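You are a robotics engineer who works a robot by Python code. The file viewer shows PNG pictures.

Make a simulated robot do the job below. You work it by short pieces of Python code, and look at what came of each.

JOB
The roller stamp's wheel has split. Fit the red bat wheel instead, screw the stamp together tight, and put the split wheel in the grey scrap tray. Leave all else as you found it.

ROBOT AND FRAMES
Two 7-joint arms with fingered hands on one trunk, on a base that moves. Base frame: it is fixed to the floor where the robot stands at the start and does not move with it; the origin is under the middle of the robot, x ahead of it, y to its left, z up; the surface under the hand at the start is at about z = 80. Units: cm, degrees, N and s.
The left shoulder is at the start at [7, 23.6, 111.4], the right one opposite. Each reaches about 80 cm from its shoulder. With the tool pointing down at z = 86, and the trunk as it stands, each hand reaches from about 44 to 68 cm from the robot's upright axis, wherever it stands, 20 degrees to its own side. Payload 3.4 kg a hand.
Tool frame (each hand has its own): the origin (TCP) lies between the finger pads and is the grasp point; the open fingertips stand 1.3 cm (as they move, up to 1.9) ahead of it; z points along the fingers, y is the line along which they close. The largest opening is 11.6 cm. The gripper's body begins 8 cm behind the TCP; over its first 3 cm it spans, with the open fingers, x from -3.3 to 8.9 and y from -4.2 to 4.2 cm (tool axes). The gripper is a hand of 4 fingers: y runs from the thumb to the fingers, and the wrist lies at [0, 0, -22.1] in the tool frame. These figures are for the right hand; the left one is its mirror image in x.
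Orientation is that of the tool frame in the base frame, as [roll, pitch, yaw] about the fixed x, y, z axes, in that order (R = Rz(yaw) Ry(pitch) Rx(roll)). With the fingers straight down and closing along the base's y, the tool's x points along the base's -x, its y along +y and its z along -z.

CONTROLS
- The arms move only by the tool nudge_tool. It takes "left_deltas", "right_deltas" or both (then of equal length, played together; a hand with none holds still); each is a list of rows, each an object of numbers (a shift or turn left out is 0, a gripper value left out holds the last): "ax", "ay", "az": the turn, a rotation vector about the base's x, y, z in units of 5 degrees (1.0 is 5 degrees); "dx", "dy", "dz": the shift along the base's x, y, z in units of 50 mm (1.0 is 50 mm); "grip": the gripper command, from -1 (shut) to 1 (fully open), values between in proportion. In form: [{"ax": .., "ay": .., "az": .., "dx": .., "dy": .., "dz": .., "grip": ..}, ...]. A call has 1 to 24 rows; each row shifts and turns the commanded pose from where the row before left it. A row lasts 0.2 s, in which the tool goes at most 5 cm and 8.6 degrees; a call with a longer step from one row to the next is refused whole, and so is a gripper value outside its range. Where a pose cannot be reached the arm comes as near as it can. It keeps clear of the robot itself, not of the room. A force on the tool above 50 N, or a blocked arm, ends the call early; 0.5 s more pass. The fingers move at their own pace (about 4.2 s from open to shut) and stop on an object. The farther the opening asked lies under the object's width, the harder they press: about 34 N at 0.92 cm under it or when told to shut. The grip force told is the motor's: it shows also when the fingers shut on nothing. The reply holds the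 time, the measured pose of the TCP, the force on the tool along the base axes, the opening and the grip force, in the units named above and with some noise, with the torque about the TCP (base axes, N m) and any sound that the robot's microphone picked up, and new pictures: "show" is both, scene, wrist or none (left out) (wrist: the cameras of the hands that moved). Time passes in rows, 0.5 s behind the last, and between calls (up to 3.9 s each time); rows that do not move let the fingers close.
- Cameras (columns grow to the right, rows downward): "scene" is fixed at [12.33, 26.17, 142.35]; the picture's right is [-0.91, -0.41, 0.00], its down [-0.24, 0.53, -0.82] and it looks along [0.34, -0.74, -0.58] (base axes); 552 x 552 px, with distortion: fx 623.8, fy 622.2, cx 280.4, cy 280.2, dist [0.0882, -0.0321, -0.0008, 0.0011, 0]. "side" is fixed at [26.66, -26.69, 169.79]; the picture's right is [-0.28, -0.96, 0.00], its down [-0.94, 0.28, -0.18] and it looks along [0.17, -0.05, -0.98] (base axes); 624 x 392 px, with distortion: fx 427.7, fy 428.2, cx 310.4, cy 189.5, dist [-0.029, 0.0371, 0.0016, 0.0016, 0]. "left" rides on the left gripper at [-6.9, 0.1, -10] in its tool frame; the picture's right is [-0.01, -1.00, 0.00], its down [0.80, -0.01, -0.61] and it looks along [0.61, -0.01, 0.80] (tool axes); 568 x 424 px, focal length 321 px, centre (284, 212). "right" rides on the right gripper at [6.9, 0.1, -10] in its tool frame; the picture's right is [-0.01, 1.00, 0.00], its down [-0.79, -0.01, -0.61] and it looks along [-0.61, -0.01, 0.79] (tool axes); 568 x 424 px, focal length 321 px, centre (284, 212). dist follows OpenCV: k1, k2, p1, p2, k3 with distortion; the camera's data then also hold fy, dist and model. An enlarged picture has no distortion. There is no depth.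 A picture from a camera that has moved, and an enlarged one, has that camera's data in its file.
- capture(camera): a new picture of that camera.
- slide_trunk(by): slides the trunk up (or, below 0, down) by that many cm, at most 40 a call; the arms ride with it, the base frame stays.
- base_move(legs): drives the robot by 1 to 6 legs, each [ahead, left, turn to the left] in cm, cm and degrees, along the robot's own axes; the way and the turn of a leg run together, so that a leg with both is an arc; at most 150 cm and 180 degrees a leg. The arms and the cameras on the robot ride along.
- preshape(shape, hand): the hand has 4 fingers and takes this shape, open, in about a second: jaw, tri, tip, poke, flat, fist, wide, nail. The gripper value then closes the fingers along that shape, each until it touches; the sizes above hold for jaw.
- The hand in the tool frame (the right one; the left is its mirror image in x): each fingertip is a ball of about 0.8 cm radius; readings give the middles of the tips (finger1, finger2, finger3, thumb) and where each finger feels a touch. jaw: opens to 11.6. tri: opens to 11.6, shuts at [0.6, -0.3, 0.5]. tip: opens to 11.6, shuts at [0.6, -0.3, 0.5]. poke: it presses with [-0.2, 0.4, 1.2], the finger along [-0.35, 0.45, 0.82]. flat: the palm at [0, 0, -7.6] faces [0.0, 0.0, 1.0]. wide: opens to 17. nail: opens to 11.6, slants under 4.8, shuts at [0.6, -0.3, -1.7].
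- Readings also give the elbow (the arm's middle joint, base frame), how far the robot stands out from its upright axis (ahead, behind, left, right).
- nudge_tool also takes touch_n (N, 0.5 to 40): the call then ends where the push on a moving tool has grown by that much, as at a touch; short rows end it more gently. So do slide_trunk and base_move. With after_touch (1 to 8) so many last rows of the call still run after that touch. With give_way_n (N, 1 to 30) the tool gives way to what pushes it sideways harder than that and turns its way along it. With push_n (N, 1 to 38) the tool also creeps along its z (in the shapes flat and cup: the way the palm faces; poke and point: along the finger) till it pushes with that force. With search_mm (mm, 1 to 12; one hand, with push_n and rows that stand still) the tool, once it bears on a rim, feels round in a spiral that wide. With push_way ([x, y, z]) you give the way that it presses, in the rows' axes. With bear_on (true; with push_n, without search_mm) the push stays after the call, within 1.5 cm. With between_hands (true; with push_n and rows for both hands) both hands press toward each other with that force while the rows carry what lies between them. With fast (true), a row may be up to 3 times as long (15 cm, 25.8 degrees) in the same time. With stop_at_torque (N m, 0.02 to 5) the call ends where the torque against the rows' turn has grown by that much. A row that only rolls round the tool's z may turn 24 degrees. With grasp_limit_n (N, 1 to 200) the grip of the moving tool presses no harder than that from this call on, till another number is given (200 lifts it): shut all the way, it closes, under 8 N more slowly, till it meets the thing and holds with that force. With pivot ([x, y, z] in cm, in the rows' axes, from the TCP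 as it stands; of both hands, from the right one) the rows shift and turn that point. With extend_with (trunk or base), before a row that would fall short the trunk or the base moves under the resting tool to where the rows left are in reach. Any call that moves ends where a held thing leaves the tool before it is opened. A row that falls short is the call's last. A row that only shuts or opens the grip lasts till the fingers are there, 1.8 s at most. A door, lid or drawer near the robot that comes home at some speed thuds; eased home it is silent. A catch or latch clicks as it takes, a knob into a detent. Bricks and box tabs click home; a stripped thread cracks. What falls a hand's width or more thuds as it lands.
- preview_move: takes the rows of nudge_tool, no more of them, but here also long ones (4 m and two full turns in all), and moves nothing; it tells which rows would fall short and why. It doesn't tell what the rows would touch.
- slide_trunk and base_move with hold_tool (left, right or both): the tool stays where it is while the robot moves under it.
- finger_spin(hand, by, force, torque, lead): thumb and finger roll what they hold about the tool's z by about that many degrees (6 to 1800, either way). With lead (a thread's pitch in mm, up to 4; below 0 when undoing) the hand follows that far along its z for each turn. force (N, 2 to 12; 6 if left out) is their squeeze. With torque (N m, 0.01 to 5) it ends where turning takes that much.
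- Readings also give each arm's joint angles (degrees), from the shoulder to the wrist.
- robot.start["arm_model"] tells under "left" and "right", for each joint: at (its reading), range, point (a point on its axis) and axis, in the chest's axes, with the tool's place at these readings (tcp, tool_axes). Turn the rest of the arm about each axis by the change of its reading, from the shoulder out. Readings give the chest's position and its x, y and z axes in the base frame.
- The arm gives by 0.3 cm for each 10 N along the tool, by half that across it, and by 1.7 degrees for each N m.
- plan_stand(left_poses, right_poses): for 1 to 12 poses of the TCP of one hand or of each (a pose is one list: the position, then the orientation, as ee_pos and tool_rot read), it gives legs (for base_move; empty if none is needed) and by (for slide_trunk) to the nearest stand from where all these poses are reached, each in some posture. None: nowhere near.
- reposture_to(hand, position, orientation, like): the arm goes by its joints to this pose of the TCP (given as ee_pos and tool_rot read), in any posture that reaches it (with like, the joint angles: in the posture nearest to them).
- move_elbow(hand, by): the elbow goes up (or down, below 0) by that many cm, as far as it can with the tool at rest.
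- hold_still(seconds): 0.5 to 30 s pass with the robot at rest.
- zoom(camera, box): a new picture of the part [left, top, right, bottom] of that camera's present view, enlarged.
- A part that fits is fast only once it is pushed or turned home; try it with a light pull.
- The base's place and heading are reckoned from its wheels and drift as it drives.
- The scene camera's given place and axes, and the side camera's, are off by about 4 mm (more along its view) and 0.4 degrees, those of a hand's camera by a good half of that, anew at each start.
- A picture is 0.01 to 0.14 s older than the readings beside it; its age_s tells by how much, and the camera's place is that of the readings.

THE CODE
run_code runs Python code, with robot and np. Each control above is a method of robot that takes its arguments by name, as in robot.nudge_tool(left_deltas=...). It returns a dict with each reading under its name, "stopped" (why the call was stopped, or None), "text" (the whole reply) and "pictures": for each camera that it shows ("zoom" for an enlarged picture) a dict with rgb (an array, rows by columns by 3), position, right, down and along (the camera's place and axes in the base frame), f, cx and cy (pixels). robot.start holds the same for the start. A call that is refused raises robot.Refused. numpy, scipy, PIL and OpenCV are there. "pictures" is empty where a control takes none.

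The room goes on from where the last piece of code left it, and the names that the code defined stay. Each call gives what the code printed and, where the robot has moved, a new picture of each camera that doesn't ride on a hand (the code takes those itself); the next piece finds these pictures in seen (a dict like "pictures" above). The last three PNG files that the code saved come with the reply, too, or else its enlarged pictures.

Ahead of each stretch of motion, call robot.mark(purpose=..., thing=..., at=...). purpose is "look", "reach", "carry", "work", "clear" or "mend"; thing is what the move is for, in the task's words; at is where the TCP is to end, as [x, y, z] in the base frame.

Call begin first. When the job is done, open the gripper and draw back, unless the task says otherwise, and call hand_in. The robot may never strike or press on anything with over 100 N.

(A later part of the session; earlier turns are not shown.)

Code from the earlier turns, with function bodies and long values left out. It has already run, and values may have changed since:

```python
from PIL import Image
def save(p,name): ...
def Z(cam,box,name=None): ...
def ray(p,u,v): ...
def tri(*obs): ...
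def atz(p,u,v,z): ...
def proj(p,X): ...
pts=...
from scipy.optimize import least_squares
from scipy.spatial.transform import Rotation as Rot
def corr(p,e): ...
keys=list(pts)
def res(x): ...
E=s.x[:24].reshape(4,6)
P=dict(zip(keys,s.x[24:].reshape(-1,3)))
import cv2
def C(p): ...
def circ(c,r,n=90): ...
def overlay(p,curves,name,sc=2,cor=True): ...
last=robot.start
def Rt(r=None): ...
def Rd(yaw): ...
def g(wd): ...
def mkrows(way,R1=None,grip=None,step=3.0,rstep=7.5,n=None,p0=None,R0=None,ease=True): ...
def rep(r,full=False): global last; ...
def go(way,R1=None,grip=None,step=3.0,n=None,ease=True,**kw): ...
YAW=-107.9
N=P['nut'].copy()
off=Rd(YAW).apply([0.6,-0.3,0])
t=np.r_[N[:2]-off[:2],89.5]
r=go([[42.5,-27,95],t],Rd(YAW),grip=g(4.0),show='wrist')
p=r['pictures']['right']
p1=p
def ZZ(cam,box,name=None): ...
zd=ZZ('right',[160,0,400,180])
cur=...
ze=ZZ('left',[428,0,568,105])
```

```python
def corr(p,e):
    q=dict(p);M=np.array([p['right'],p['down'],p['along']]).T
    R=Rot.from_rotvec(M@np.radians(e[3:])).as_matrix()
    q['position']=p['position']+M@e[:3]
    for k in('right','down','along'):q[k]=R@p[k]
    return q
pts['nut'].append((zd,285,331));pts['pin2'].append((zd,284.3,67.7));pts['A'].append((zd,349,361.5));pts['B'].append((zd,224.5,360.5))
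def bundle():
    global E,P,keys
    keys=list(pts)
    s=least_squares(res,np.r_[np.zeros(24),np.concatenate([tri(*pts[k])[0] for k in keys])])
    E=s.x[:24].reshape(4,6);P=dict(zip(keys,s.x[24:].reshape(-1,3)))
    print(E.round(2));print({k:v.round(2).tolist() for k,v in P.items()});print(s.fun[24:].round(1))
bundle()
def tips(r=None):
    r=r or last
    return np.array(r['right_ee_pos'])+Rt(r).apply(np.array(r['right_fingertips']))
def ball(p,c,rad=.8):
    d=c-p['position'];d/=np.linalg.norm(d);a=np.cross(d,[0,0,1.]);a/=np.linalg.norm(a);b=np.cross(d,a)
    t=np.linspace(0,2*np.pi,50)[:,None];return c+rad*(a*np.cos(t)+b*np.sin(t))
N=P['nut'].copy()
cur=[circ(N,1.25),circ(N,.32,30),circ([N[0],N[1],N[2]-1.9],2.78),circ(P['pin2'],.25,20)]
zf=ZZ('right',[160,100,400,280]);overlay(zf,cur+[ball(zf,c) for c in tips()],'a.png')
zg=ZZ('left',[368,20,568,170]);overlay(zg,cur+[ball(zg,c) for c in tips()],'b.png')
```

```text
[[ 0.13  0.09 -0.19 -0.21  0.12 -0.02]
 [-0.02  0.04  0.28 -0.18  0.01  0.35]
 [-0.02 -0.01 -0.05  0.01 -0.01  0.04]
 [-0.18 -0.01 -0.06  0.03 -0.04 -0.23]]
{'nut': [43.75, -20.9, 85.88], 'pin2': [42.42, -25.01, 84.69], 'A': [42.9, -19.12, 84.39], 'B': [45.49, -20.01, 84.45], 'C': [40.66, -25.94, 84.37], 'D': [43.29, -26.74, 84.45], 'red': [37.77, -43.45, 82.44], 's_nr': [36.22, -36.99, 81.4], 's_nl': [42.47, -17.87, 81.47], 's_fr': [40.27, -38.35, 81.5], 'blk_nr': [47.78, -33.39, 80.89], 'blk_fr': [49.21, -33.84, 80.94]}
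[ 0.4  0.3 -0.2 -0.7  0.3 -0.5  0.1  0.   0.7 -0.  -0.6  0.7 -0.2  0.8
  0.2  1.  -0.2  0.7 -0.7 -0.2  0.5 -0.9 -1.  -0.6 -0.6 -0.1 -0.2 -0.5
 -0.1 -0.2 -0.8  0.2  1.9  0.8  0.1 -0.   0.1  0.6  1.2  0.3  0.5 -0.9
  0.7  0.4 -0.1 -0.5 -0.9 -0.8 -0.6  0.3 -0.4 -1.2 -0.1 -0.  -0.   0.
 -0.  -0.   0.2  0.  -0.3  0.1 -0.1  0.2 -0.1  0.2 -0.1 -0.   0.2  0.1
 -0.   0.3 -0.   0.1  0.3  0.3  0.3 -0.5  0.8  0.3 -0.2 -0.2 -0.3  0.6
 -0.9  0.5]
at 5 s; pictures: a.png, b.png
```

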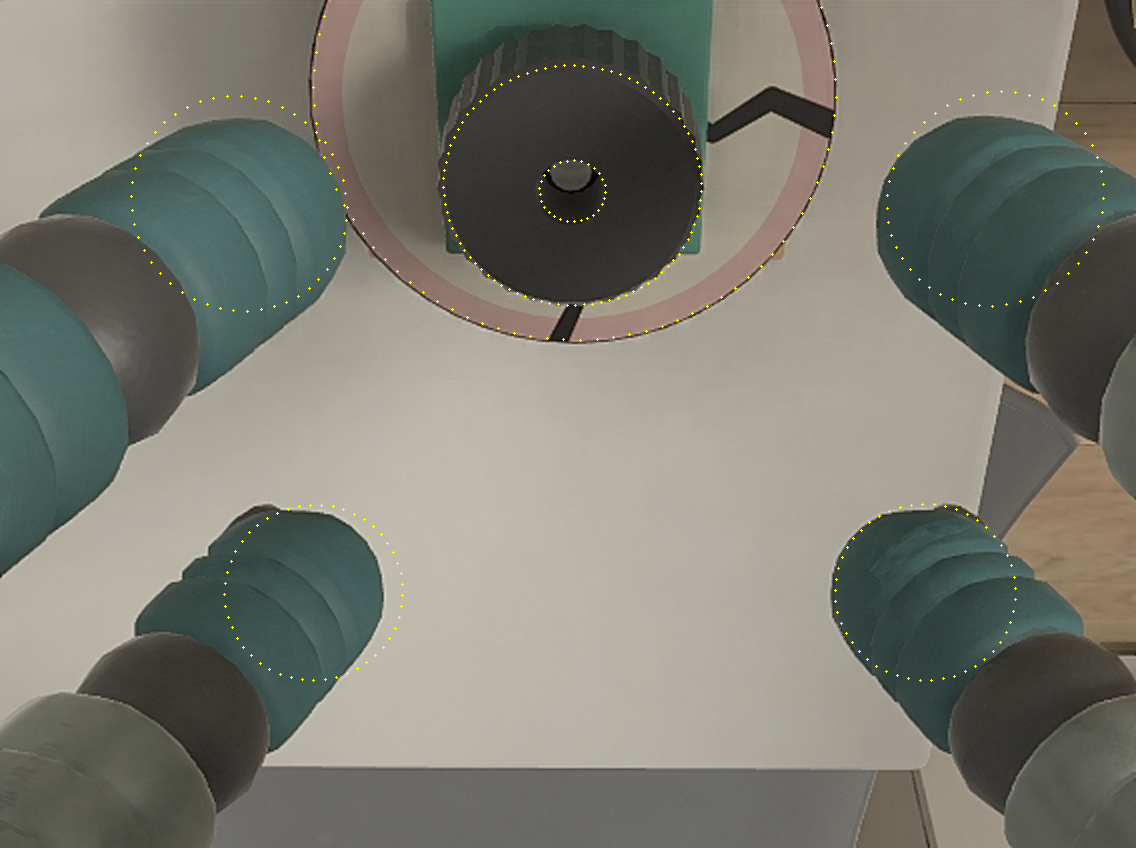

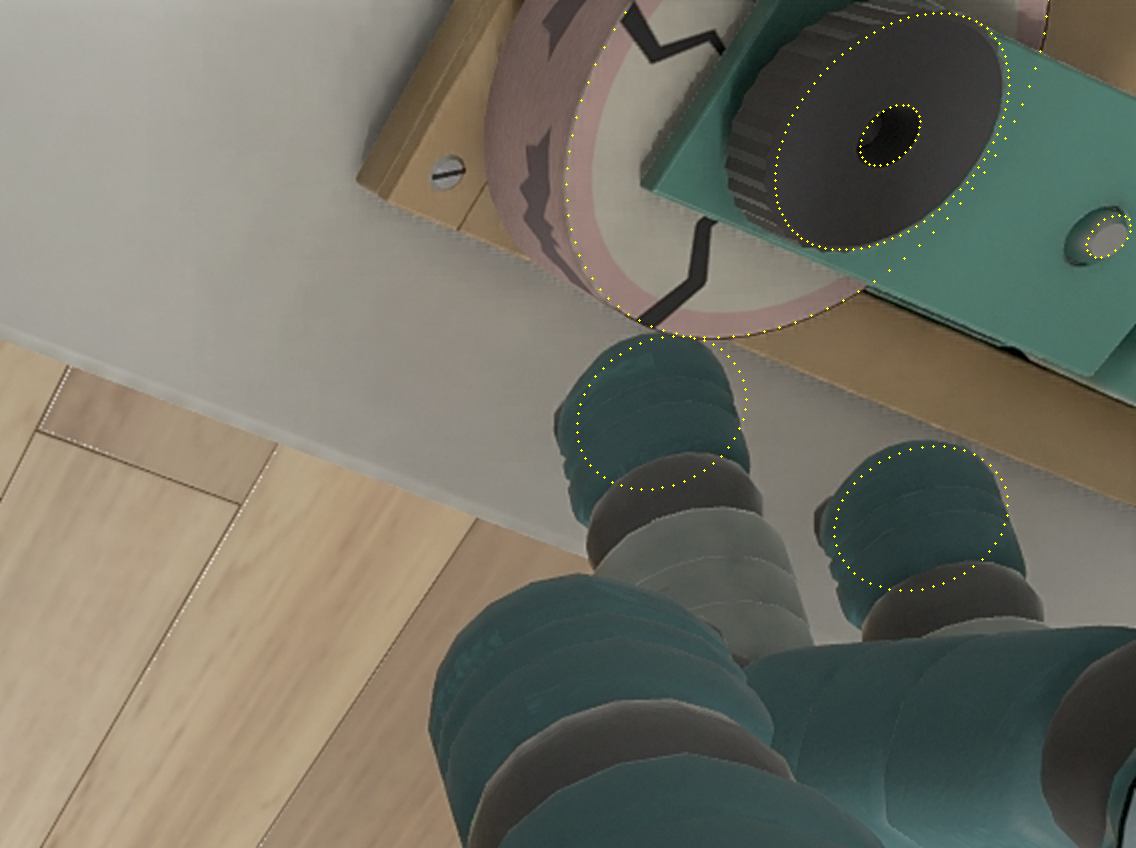

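```python
N=np.array([43.76,-20.88,85.92])
PIN=np.array([1.9,-0.04,0.5])
def tcp_for(X,yaw=YAW,o=None): return np.array(X)-Rd(yaw).apply(PIN if o is None else o)
t=tcp_for([N[0],N[1],85.5]);print(t)
robot.mark(purpose='reach',thing="the stamp's thumb nut",at=t.round(1).tolist())
go([t+[0.05,-0.15,1.8],t],Rd(YAW),n=5)
rep(robot.nudge_tool(right_deltas=[dict(grip=-1),dict(),dict()],grasp_limit_n=8))
zh=ZZ('right',[160,60,400,240],'a.png');zi=ZZ('left',[368,0,568,150],'b.png')
```

```text
[ 44.3059138  -19.05967637  86.        ]
time: 6.4
right_ee_pos: [44.53, -18.95, 86.12]
right_tool_rot: [179.8, -0.6, -107.7]
right_contact_force: [0.2, 0.3, 1.0]
right_wrist_torque: [0.01, -0.02, 0.03]
right_width: 3.96
right_grip_force: 0.0
right_shape: tip
right_fingertips: [[1.88, 2.82, 0.56], [-1.9, 2.75, 0.44], [-1.9, -2.8, 0.49], [1.91, -2.92, 0.51]]
right_joint angles: [-54.5, 141.7, 41.7, 110.5, 110.1, -60.2, -107.3]
right joints allow a turn about the tool's z of: [280.0, -60.0]
time: 8.6
right_ee_pos: [44.51, -18.95, 86.1]
right_tool_rot: [179.8, -0.4, -107.9]
right_contact_force: [0.6, -0.2, 0.2]
right_mean force: [-0.15, 0.06, 0.05]
right_wrist_torque: [-0.01, 0.01, 0.02]
right_width: 1.49
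right_grip_force: 7.9
right_shape: tip
right_fingertips: [[1.89, 1.83, 0.51], [-1.84, 0.57, 0.39], [-1.84, -0.55, 0.43], [1.93, -1.88, 0.43]]
right_touch: [[1.97, 1.17, 0.51], -, -, [1.87, -1.23, 0.29]]
right_joint angles: [-54.5, 141.7, 41.7, 110.5, 110.1, -60.1, -107.2]
right joints allow a turn about the tool's z of: [280.0, -60.0]
at 9 s; pictures: scene, side, a.png, b.png
```

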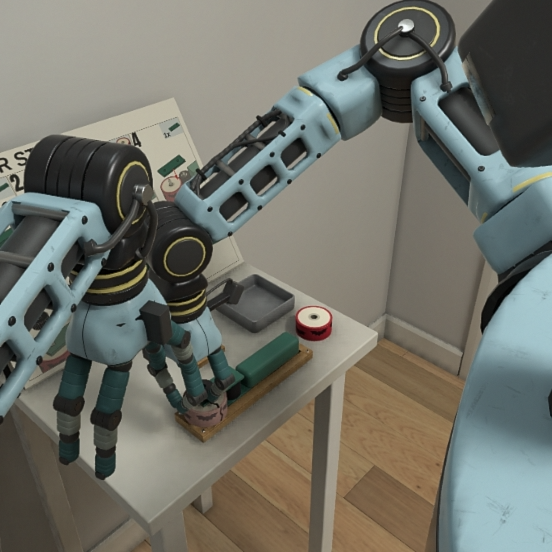

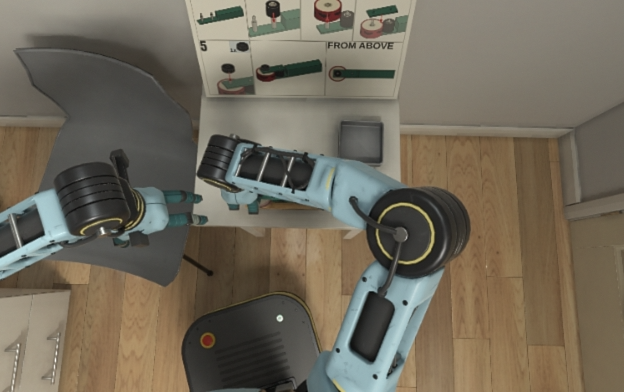

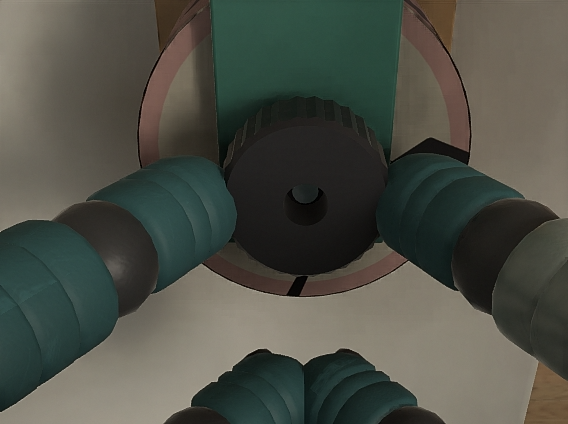

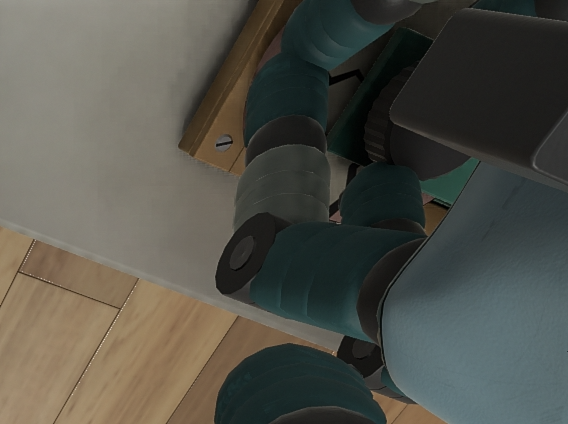

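```python
n_=P['nut']
cur=[circ(n_,1.25),circ(n_,.32,30),circ([n_[0],n_[1],n_[2]-1.9],2.78),circ(P['pin2'],.25,20),circ(P['s_nl'],.2,12)]+[P[k] for k in 'ABCD']
overlay(zh,cur+[ball(zh,c,.7) for c in tips()],'a.png');overlay(zi,cur+[ball(zi,c,.7) for c in tips()],'b.png')
print(p1['position'],zd['position'],zf['position'],zh['position'])
print(tips().round(2))
```

```text
[ 41.4  -26.77  99.46] [ 41.4  -26.77  99.46] [ 41.4  -26.77  99.46] [ 42.35 -25.52  96.16]
[[ 42.18 -20.19  85.61]
 [ 44.53 -17.03  85.7 ]
 [ 45.6  -17.37  85.66]
 [ 45.7  -21.37  85.68]]
at 9 s; pictures: a.png, b.png
```

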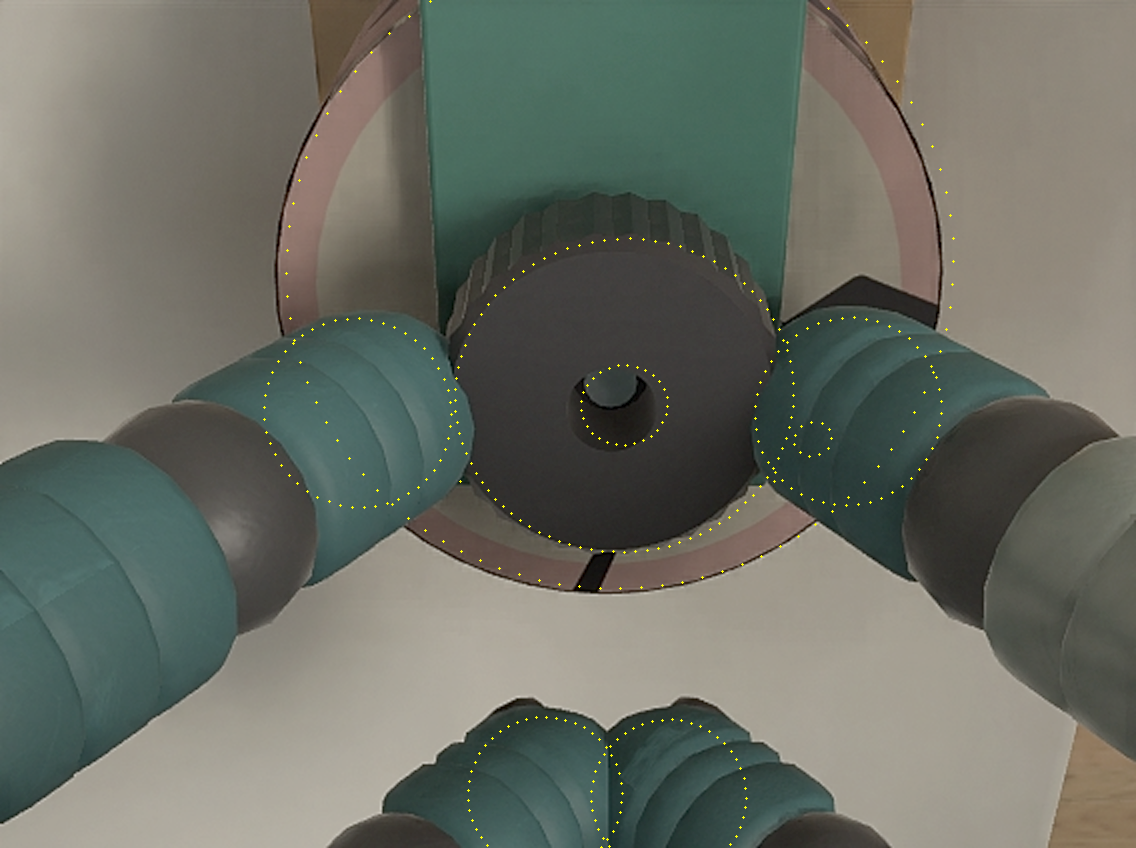

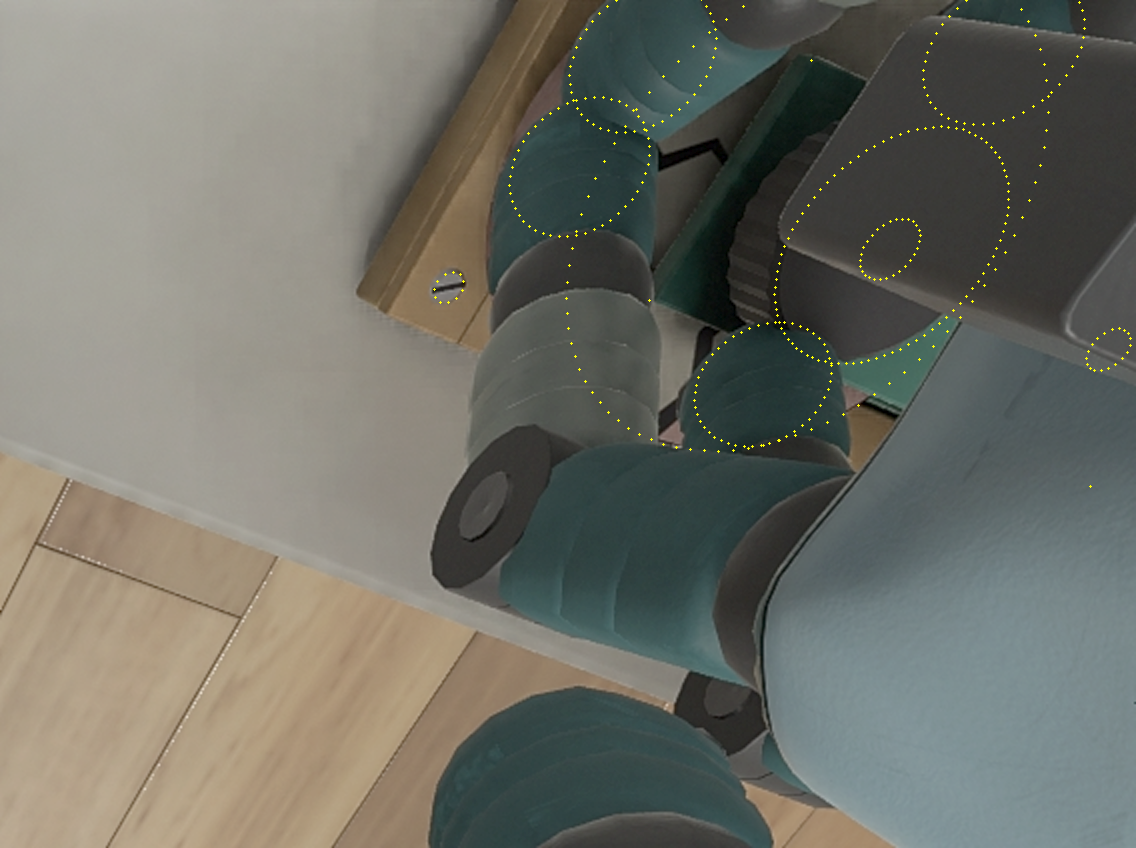

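```python
robot.mark(purpose='work',thing="undo the stamp's thumb nut",at=[44.5,-18.95,86.1])
rep(robot.finger_spin(hand='right',by=-15,force=10,lead=-1.0))
zj=ZZ('right',[160,60,400,240],'a.png')
```

```text
time: 12.0
right_ee_pos: [44.38, -19.05, 86.15]
right_tool_rot: [179.7, -0.2, -93.1]
right_contact_force: [-1.7, 0.9, 0.3]
right_mean force: [-2.11, -0.47, 0.95]
right_wrist_torque: [0.03, 0.03, -0.05]
right_width: 1.86
right_grip_force: 0.1
right_shape: tip
right_fingertips: [[1.88, 2.28, 0.54], [-1.85, 0.91, 0.41], [-1.94, -0.93, 0.37], [1.98, -1.9, 0.44]]
right_touch: [[1.89, 1.7, 0.48], -, -, -]
right_joint angles: [-55.6, 140.6, 43.2, 110.6, 109.0, -61.1, -121.6]
fingers rolled: -15.0
strokes: 1
at 12 s; pictures: scene, side, a.png
```

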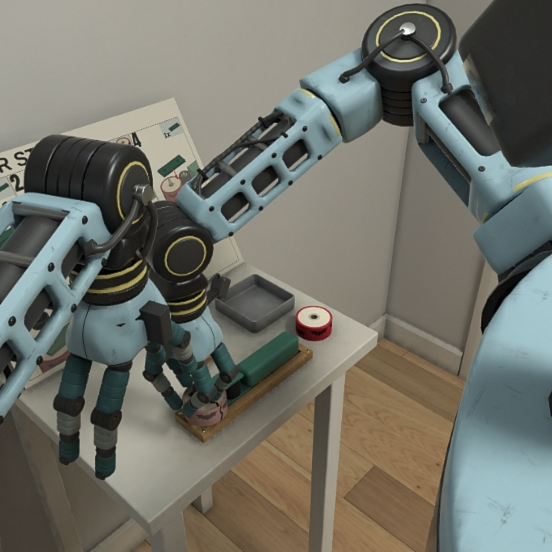

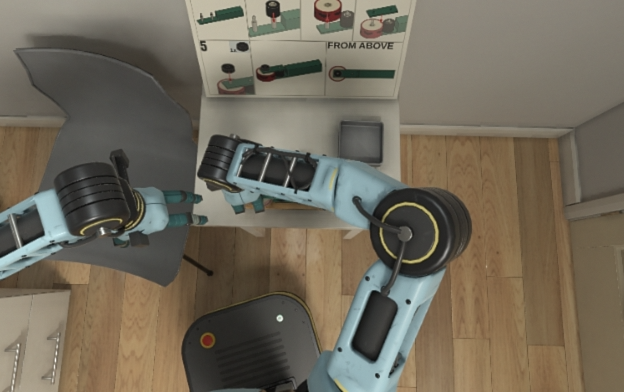

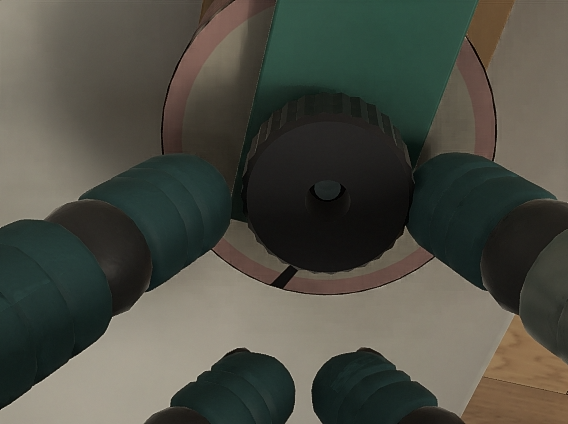

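```python
cmd=dict(p=np.array(last['right_ee_pos'],float),R=Rt(),yaw=-93.1)
PIN=np.array([1.91,-0.02,0.47])
def rows_from(poses,grip=None):
    p,R=cmd['p'],cmd['R'];rows=[]
    for q,S in poses:
        d=(q-p)/5;a=np.degrees((S*R.inv()).as_rotvec())/5
        row=dict(dx=float(d[0]),dy=float(d[1]),dz=float(d[2]),ax=float(a[0]),ay=float(a[1]),az=float(a[2]))
        if grip is not None: row['grip']=grip
        rows.append(row);p,R=q,S
    return rows
def arc(X1,yaw1,n,e=.4):
    X0=cmd['p']+cmd['R'].apply(PIN);t=np.linspace(0,1,n+1)[1:];t=(1-e)*t+e*(3*t**2-2*t**3);out=[]
    for k,s in enumerate(t):
        y=cmd['yaw']+(yaw1-cmd['yaw'])*s;f=min(1,(k+1)/2)
        X=X0+(np.array(X1)-X0)*[f,f,s]
        out.append((tcp_for(X,y),Rd(y)))
    return out
def brief(r):
    global last
    last=r
    ft=np.array(r['right_fingertips']);mid=np.array(r['right_ee_pos'])+Rt(r).apply((ft[0]+ft[3])/2)
    print('t',r['time'],'stop',r['stopped'],'pos',r['right_ee_pos'],'err',(np.array(r['right_ee_pos'])-cmd['p']).round(2),'rot',r['right_tool_rot'],'F',r.get('right_mean force',r['right_contact_force']),'T',r['right_wrist_torque'],'gf',r['right_grip_force'],'\n   tips',ft[0],ft[3],'mid',mid.round(2),'touch',r.get('right_touch'),[l for l in r['text'].split('\n') if not l.startswith(('left','right','time','trunk','stands','chest','robot x'))])
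    return r
def turn(X1,yaw1,n,pre=None,post=0,e=.4,**kw):
    ps=arc(X1,yaw1,n,e);rows=([dict(grip=pre)] if pre is not None else [])+rows_from(ps)+[{}]*post
    r=robot.nudge_tool(right_deltas=rows,**kw)
    if r['stopped']:
        y=r['right_tool_rot'][2];y=y-360 if y>-20 else y
        cmd.update(p=np.array(r['right_ee_pos'],float),R=Rt(r),yaw=y)
    else: cmd.update(p=ps[-1][0],R=ps[-1][1],yaw=yaw1)
    return brief(r)
NX=np.array([43.85,-20.84,85.58])
print(robot.preview_move(right_deltas=rows_from(arc(NX,-232,12)))['text'])
```

```text
every row is in reach
right fingertips at the last pose, as now bent (base frame): [[45.7, -19.4, 85.5], [46.9, -23.3, 85.6], [45.5, -24.4, 85.6], [42.3, -22.0, 85.6]]
at 12 s; pictures: scene, side
```

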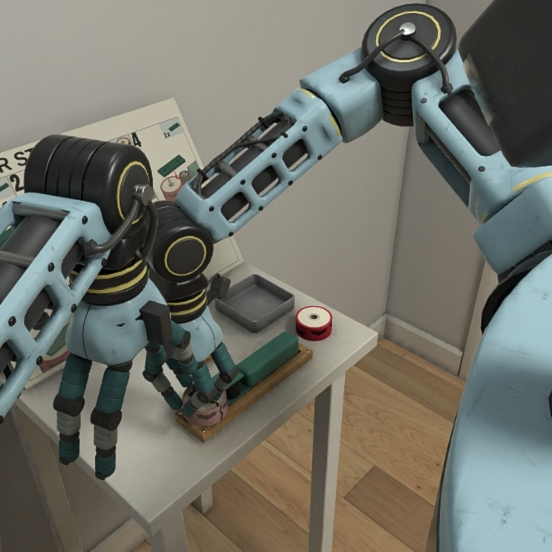

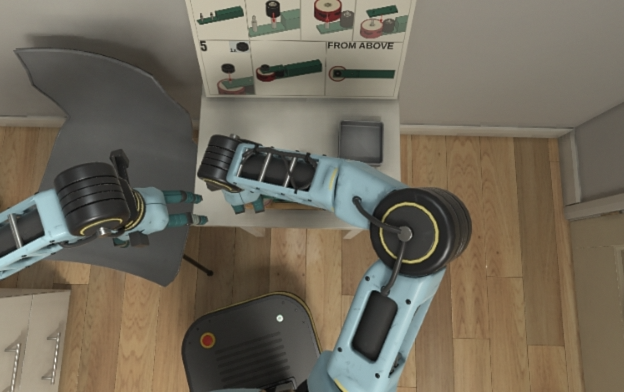

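```python
robot.mark(purpose='work',thing="undo the stamp's thumb nut",at=tcp_for(NX,-52).round(1).tolist())
turn(NX,-232,11,pre=g(3.4),fast=True)
brief(robot.nudge_tool(right_deltas=[dict(grip=-1),{},{}],grasp_limit_n=20))
zk=ZZ('right',[160,60,400,240],'a.png')
```

```text
t 15.2 stop None pos [45.08, -22.32, 85.97] err [ 0.04  0.01 -0.08] rot [179.8, 0.0, 128.2] F [-0.7, 0.5, -0.1] T [-0.02, -0.04, 0.03] gf 0.2 
   tips [1.94 2.36 0.36] [ 1.92 -2.51  0.34] mid [ 43.83 -20.85  85.62] touch None []
t 18.4 stop None pos [45.09, -22.34, 85.96] err [ 0.05 -0.01 -0.09] rot [179.8, 0.1, 128.3] F [0.03, -0.02, 0.07] T [-0.04, -0.05, 0.01] gf 20.1 
   tips [1.92 1.64 0.48] [ 1.95 -1.79  0.32] mid [ 43.83 -20.87  85.56] touch [[1.8, 1.12, 0.31], None, None, [1.86, -1.44, 0.3]] []
at 18 s; pictures: scene, side, a.png
```

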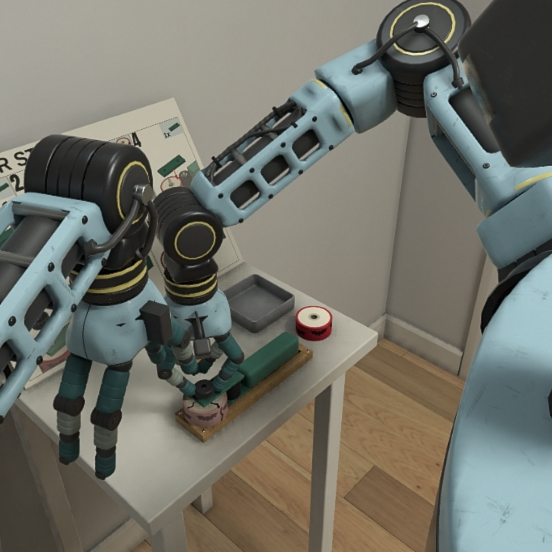

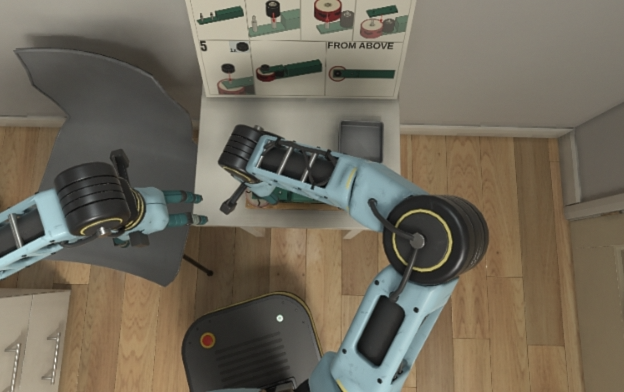

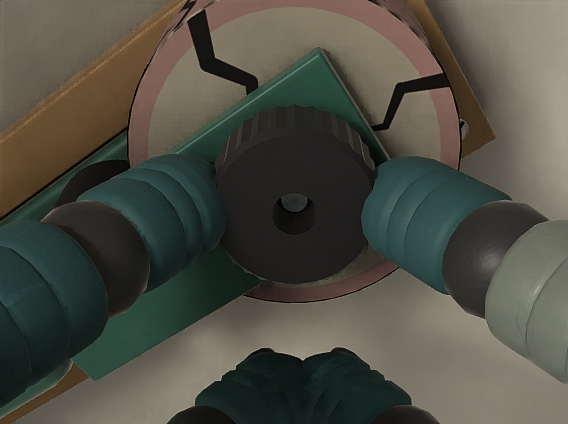

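```python
s0=ZZ('scene',[165,350,255,440],'a.png');l0=ZZ('left',[428,0,568,105])
NX=NX+[0,0,.05]
turn(NX,-52,24,e=.2)
zl=ZZ('right',[160,60,400,240],'b.png');l1=ZZ('left',[428,0,568,105],'c.png')
```

```text
t 23.7 stop None pos [42.62, -19.54, 86.1] err [-0.04 -0.19  0.  ] rot [-179.9, 0.1, -52.0] F [-2.1, -5.4, 1.9] T [-0.11, 0.04, -0.09] gf 20.2 
   tips [1.92 1.64 0.48] [ 1.87 -1.86  0.26] mid [ 43.87 -20.96  85.73] touch [[1.87, 1.23, 0.46], None, None, [1.81, -1.36, 0.31]] []
at 24 s; pictures: scene, side, a.png, b.png, c.png
```

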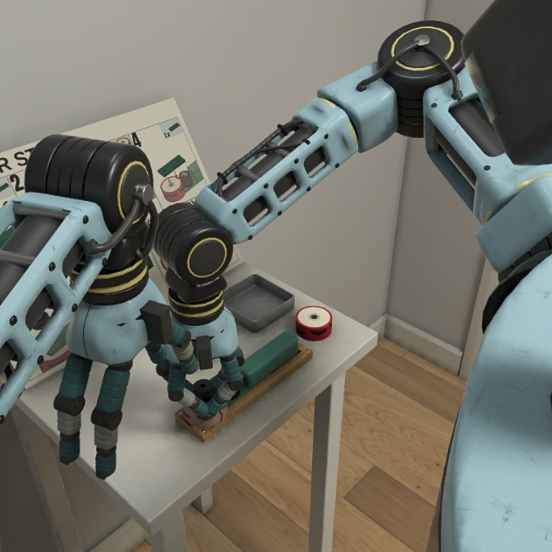

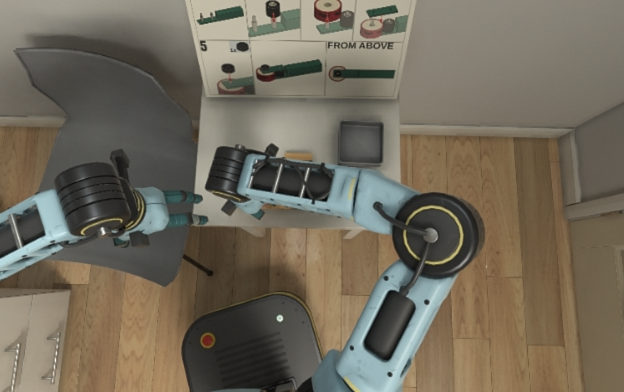

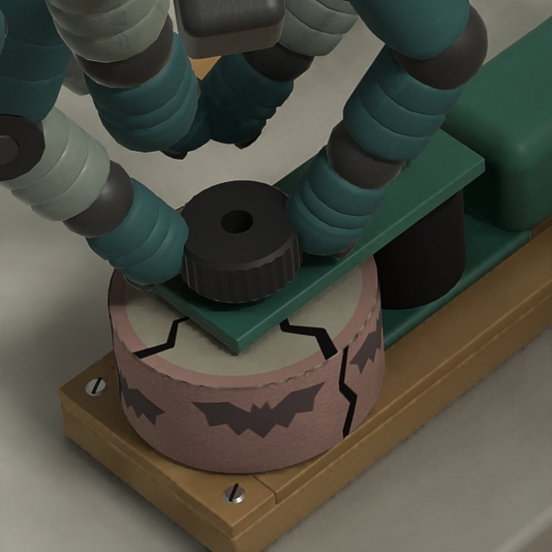

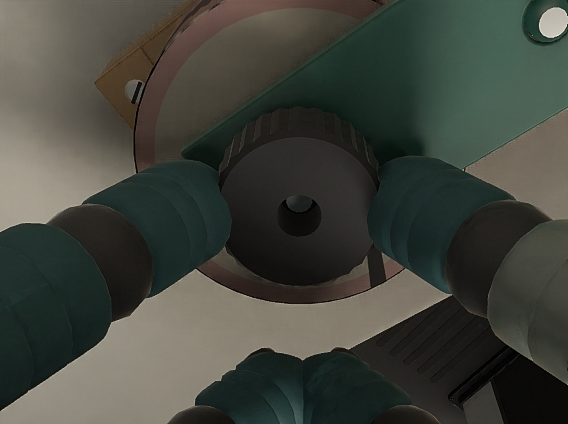

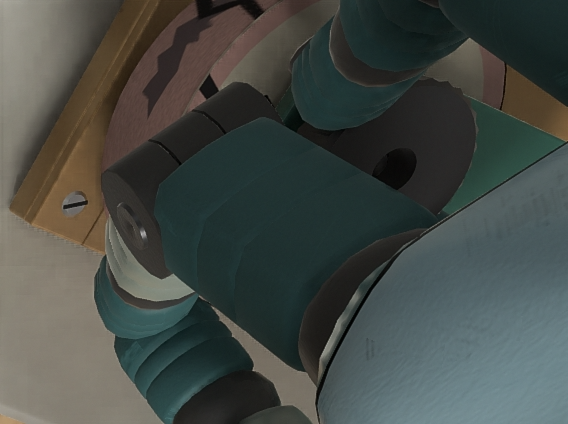

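```python
NX=np.array([43.83,-20.89,85.62])
turn(NX,-232,12,pre=g(3.2),fast=True)
s1=ZZ('scene',[165,350,255,440]);l2=ZZ('left',[428,0,568,105]);zm=ZZ('right',[240,110,330,178])
def pair(ps,name,gam=.6):
    Image.fromarray((255*(np.hstack([p['rgb'] for p in ps])/255.)**gam).astype(np.uint8)).save(name)
pair([s0,s1],'a.png');pair([l0,l2],'b.png');pair([zm],'c.png')
```

```text
t 27.9 stop None pos [45.17, -22.25, 85.94] err [ 0.15  0.13 -0.15] rot [180.0, -0.2, 127.9] F [1.0, -0.8, -0.7] T [0.03, 0.0, 0.01] gf 0.1 
   tips [1.92 2.36 0.39] [ 1.79 -2.38  0.6 ] mid [ 44.02 -20.79  85.45] touch None []
at 28 s; pictures: scene, side, a.png, b.png, c.png
```

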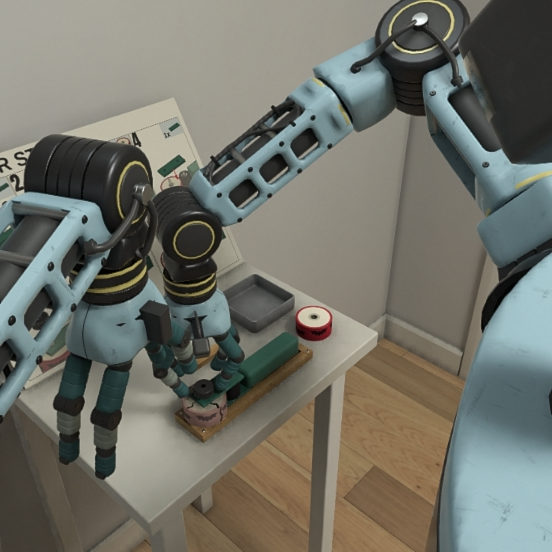

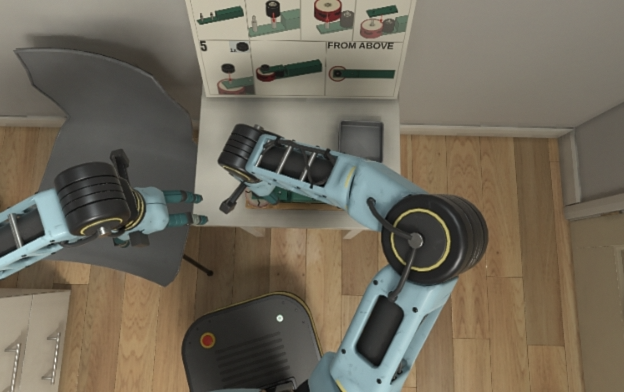

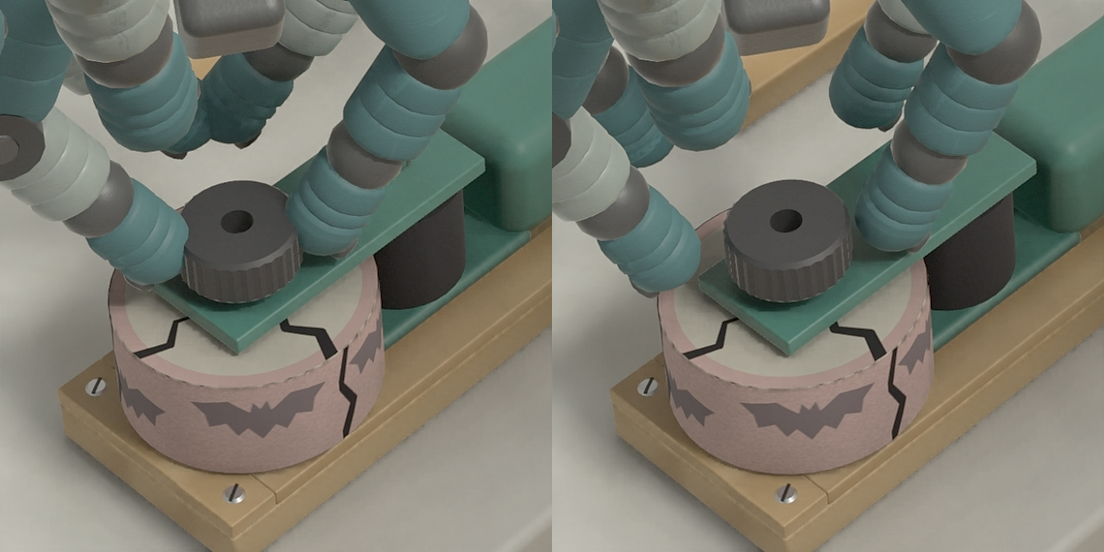

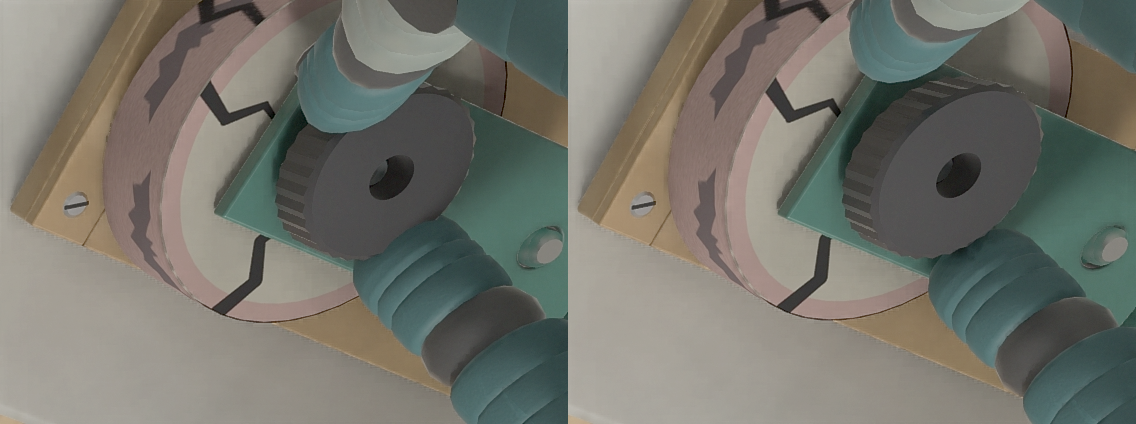

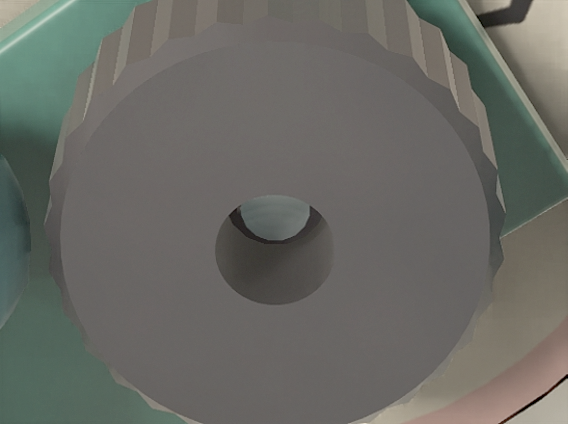

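```python
def match(ref,img,box,sr=40):
    a=cv2.GaussianBlur(cv2.cvtColor(ref['rgb'],cv2.COLOR_RGB2GRAY).astype(np.float32),(0,0),1)
    b=cv2.GaussianBlur(cv2.cvtColor(img['rgb'],cv2.COLOR_RGB2GRAY).astype(np.float32),(0,0),1)
    l,t,r,bt=box;m=cv2.matchTemplate(b[t-sr:bt+sr,l-sr:r+sr],a[t:bt,l:r],cv2.TM_CCOEFF_NORMED)
    j,i=np.unravel_index(m[1:-1,1:-1].argmax(),(2*sr-1,2*sr-1));j+=1;i+=1
    f=lambda x,y,z:.5*(x-z)/(x-2*y+z)
    return np.array([i-sr+f(*m[j,i-1:i+2]),j-sr+f(*m[j-1:j+2,i])]),float(m[j,i])
def nut_h(s):
    a,qa=match(s0,s,(212,203,262,241));b,qb=match(s0,s,(205,325,265,362))
    return dict(rise_mm=round(-(a[1]-b[1])/3.55,2),nut=a.round(1),plate=b.round(1),q=(round(qa,2),round(qb,2)))
print(nut_h(s1))
hist=[s0,s1];hz=[zm]
def undo_stroke():
    global NX
    brief(robot.nudge_tool(right_deltas=[dict(grip=-1)],grasp_limit_n=10))
    NX=NX+[0,0,.05]
    r=turn(NX,-52,15,fast=True)
    if r['stopped'] or np.linalg.norm(r['right_contact_force'])>12: return False
    r=turn(NX,-232,12,pre=g(3.4),fast=True)
    s=ZZ('scene',[165,350,255,440]);hist.append(s);hz.append(ZZ('right',[240,110,330,178]));print('>>>',len(hist)-1,nut_h(s))
    return not r['stopped']
for i in range(4):
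    if not undo_stroke(): break
    if nut_h(hist[-1])['rise_mm']-nut_h(hist[-2])['rise_mm']<.25: break
pair([hist[1],hist[-1]],'a.png');pair([hz[0],hz[-1]],'b.png')
```

```text
{'rise_mm': np.float64(0.79), 'nut': array([-2.9, -0.8]), 'plate': array([-0.8,  2. ]), 'q': (1.0, 0.99)}
t 30.4 stop None pos [45.2, -22.24, 85.92] err [ 0.18  0.14 -0.17] rot [179.9, -0.2, 128.0] F [-0.23, -0.22, 0.08] T [0.01, -0.01, -0.02] gf 9.7 
   tips [1.86 1.58 0.37] [ 1.87 -1.93  0.37] mid [ 43.91 -20.88  85.56] touch [[1.84, 1.07, 0.41], None, None, [1.91, -1.32, 0.44]] []
t 34.0 stop None pos [42.58, -19.42, 86.0] err [-0.06 -0.02 -0.14] rot [179.8, -0.1, -51.7] F [-3.3, -3.3, 1.9] T [-0.09, 0.03, -0.09] gf 9.7 
   tips [1.88 1.65 0.48] [ 1.71 -1.94  0.37] mid [ 43.81 -20.74  85.58] touch [[1.89, 1.24, 0.55], None, None, [1.79, -1.3, 0.34]] []
t 38.6 stop None pos [45.04, -22.44, 86.06] err [ 0.02 -0.06 -0.08] rot [-180.0, 0.2, 128.0] F [0.8, -0.1, -0.2] T [-0.05, -0.02, 0.01] gf 0.2 
   tips [1.93 2.55 0.41] [ 1.75 -2.47  0.32] mid [ 43.94 -20.97  85.69] touch None []
>>> 2 {'rise_mm': np.float64(1.31), 'nut': array([-3.3, -2.7]), 'plate': array([-0.8,  1.9]), 'q': (0.99, 0.99)}
t 41.6 stop None pos [45.01, -22.44, 86.01] err [-0.01 -0.06 -0.13] rot [-180.0, 0.3, 128.3] F [0.05, 0.02, -0.03] T [-0.01, -0.03, -0.05] gf 10.7 
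   tips [1.92 1.71 0.43] [ 1.74 -1.86  0.43] mid [ 43.82 -21.05  85.57] touch [[1.93, 1.17, 0.32], None, None, [1.77, -1.41, 0.46]] []
t 45.2 stop None pos [42.62, -19.42, 86.03] err [-0.02 -0.02 -0.16] rot [179.8, 0.2, -52.1] F [-1.9, -2.9, 0.7] T [-0.02, 0.03, -0.04] gf 9.6 
   tips [1.92 1.71 0.43] [ 1.74 -1.86  0.43] mid [ 43.8  -20.82  85.59] touch [[1.9, 1.24, 0.46], None, None, [1.78, -1.34, 0.39]] []
t 49.0 stop None pos [45.1, -22.37, 86.03] err [ 0.08  0.01 -0.16] rot [179.8, -0.2, 128.2] F [0.6, -0.4, 0.7] T [-0.01, 0.0, 0.01] gf 0.1 
   tips [1.83 2.46 0.54] [ 1.77 -2.54  0.53] mid [ 43.96 -20.98  85.5 ] touch None []
>>> 3 {'rise_mm': np.float64(1.77), 'nut': array([-3.6, -4.4]), 'plate': array([-0.7,  1.9]), 'q': (0.99, 0.99)}
t 51.1 stop None pos [45.11, -22.34, 86.01] err [ 0.09  0.04 -0.18] rot [179.9, -0.2, 128.3] F [-0.07, -0.17, 0.12] T [-0.03, -0.02, -0.03] gf 9.9 
   tips [1.91 1.56 0.5 ] [ 1.83 -1.95  0.39] mid [ 43.8  -20.99  85.57] touch [[1.87, 1.12, 0.43], None, None, [1.79, -1.34, 0.44]] []
t 54.6 stop None pos [42.78, -19.46, 86.11] err [ 0.14 -0.06 -0.13] rot [179.8, -0.1, -51.8] F [-2.3, -1.3, 2.5] T [-0.02, -0.01, -0.08] gf 9.9 
   tips [1.95 1.65 0.55] [ 1.86 -1.92  0.44] mid [ 44.06 -20.88  85.62] touch [[1.92, 1.21, 0.54], None, None, [1.74, -1.27, 0.36]] []
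t 58.4 stop None pos [45.03, -22.28, 86.05] err [ 0.01  0.1  -0.19] rot [-180.0, -0.2, 128.0] F [0.5, -0.4, 0.2] T [0.03, 0.02, 0.0] gf 0.1 
   tips [1.9  2.5  0.48] [ 1.89 -2.46  0.55] mid [ 43.88 -20.77  85.54] touch None []
>>> 4 {'rise_mm': np.float64(2.28), 'nut': array([-3.3, -6.5]), 'plate': array([-0.1,  1.6]), 'q': (0.99, 0.99)}
t 60.4 stop None pos [45.06, -22.32, 86.03] err [ 0.04  0.06 -0.21] rot [-179.9, -0.2, 128.2] F [-0.16, -0.05, -0.08] T [-0.01, -0.04, -0.05] gf 10.3 
   tips [1.89 1.52 0.43] [ 1.82 -1.91  0.44] mid [ 43.76 -20.98  85.6 ] touch [[1.86, 1.07, 0.36], None, None, [1.76, -1.34, 0.33]] []
t 64.1 stop None pos [42.66, -19.39, 85.96] err [ 0.02  0.01 -0.33] rot [-179.9, 0.1, -52.0] F [-3.2, -0.9, 1.7] T [-0.07, 0.04, -0.09] gf 10.2 
   tips [1.89 1.66 0.41] [ 1.82 -1.91  0.44] mid [ 43.9  -20.77  85.53] touch [[1.95, 1.22, 0.53], None, None, [1.87, -1.23, 0.35]] []
t 68.0 stop None pos [45.02, -22.34, 86.04] err [-0.    0.04 -0.25] rot [179.8, -0.1, 127.9] F [-0.2, 0.3, 0.0] T [0.0, -0.01, -0.01] gf 0.1 
   tips [1.92 2.61 0.53] [ 1.89 -2.51  0.43] mid [ 43.89 -20.8   85.56] touch None []
>>> 5 {'rise_mm': np.float64(2.64), 'nut': array([-3.7, -8. ]), 'plate': array([-0.1,  1.4]), 'q': (1.0, 0.99)}
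at 68 s; pictures: scene, side, a.png, b.png
```

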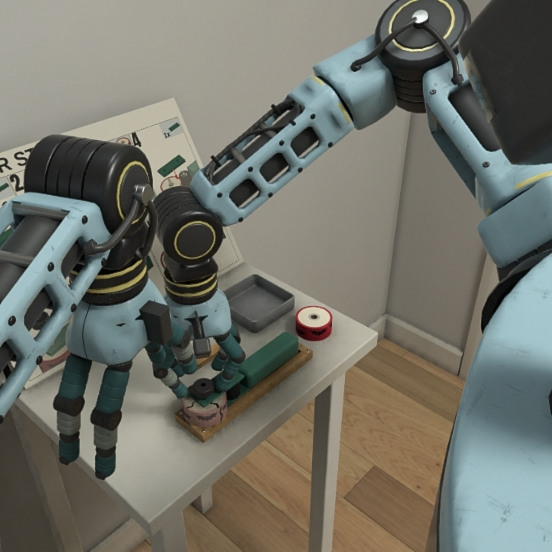

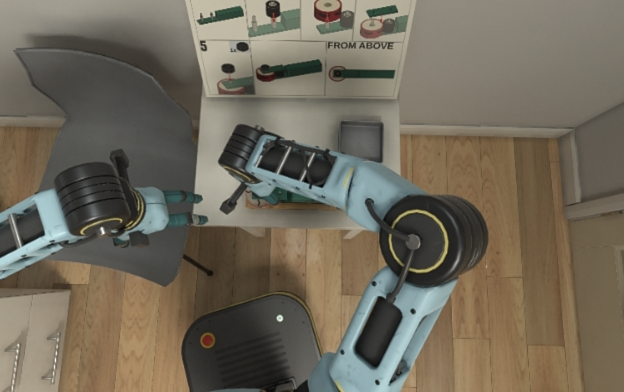

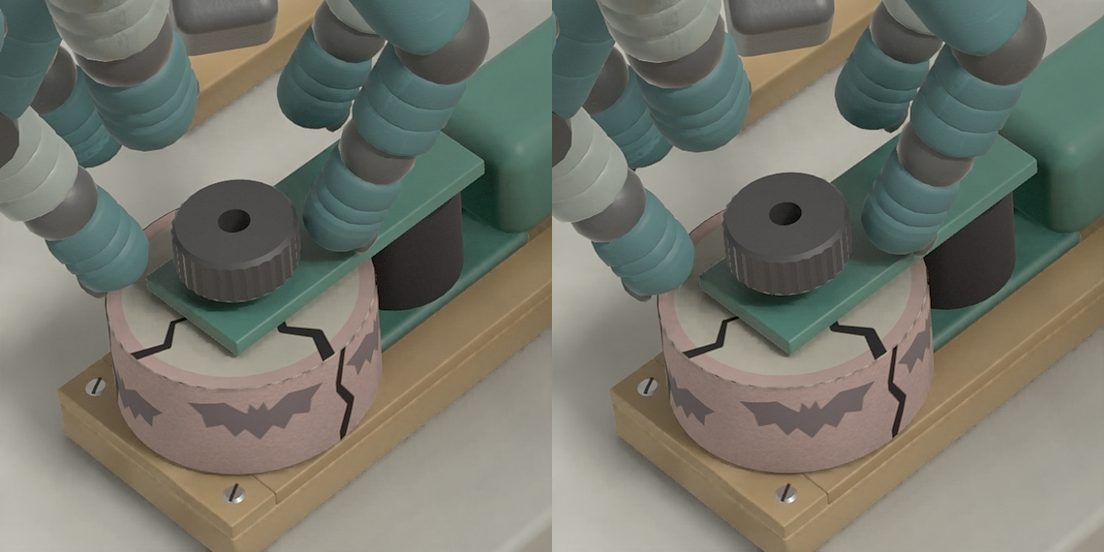

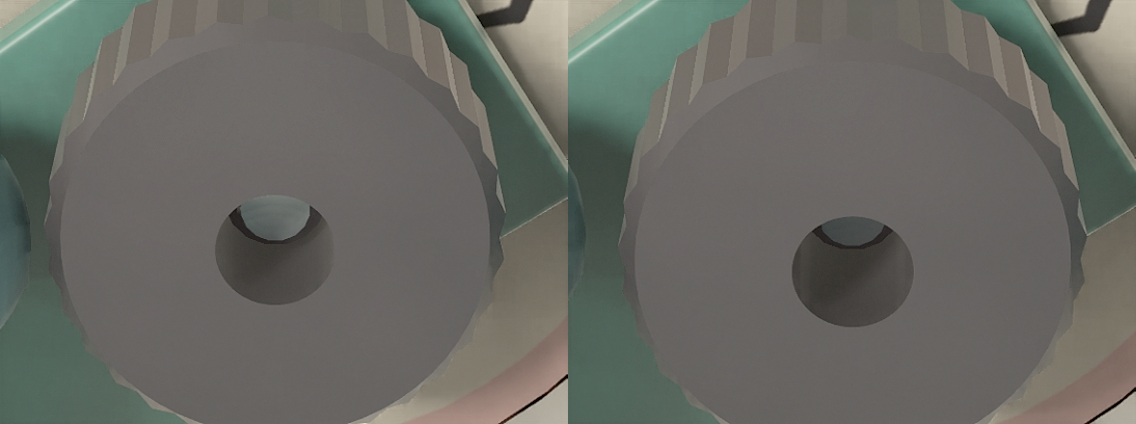

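```python
def crop(p,b,sc=2): return dict(rgb=cv2.resize(p['rgb'][b[1]:b[3],b[0]:b[2]],None,fx=sc,fy=sc,interpolation=cv2.INTER_CUBIC))
pair([crop(p,(200,170,360,350)) for p in hz],'a.png',.5)
def depthpx(p):
    im=cv2.GaussianBlur(p['rgb'].astype(np.float32).mean(2),(0,0),1)
    sub=im[190:340,230:340];
    prof=im[170:370,268:298].mean(1);d=np.gradient(prof)
    return [(int(i+170),round(float(d[i]),1)) for i in range(1,199) if abs(d[i])>.6 and abs(d[i])>=abs(d[i-1]) and abs(d[i])>abs(d[i+1])]
for p in hz: print(depthpx(p))
l3=ZZ('left',[428,0,568,105]);pair([l2,l3],'b.png')
```

```text
[(195, 3.3), (202, -1.3), (212, -0.9), (239, -7.0), (244, 2.2), (304, 5.8)]
[(203, -1.4), (207, -1.4), (216, -1.0), (225, -1.2), (240, -7.3), (244, 2.9), (309, 7.8)]
[(197, -2.8), (204, -0.7), (234, -6.1), (238, 3.1), (306, 7.5)]
[(212, -5.1), (244, -5.4), (248, 2.8), (321, 7.4)]
[(217, -6.8), (244, -4.8), (248, 2.8), (326, 7.9)]
at 68 s; pictures: a.png, b.png
```

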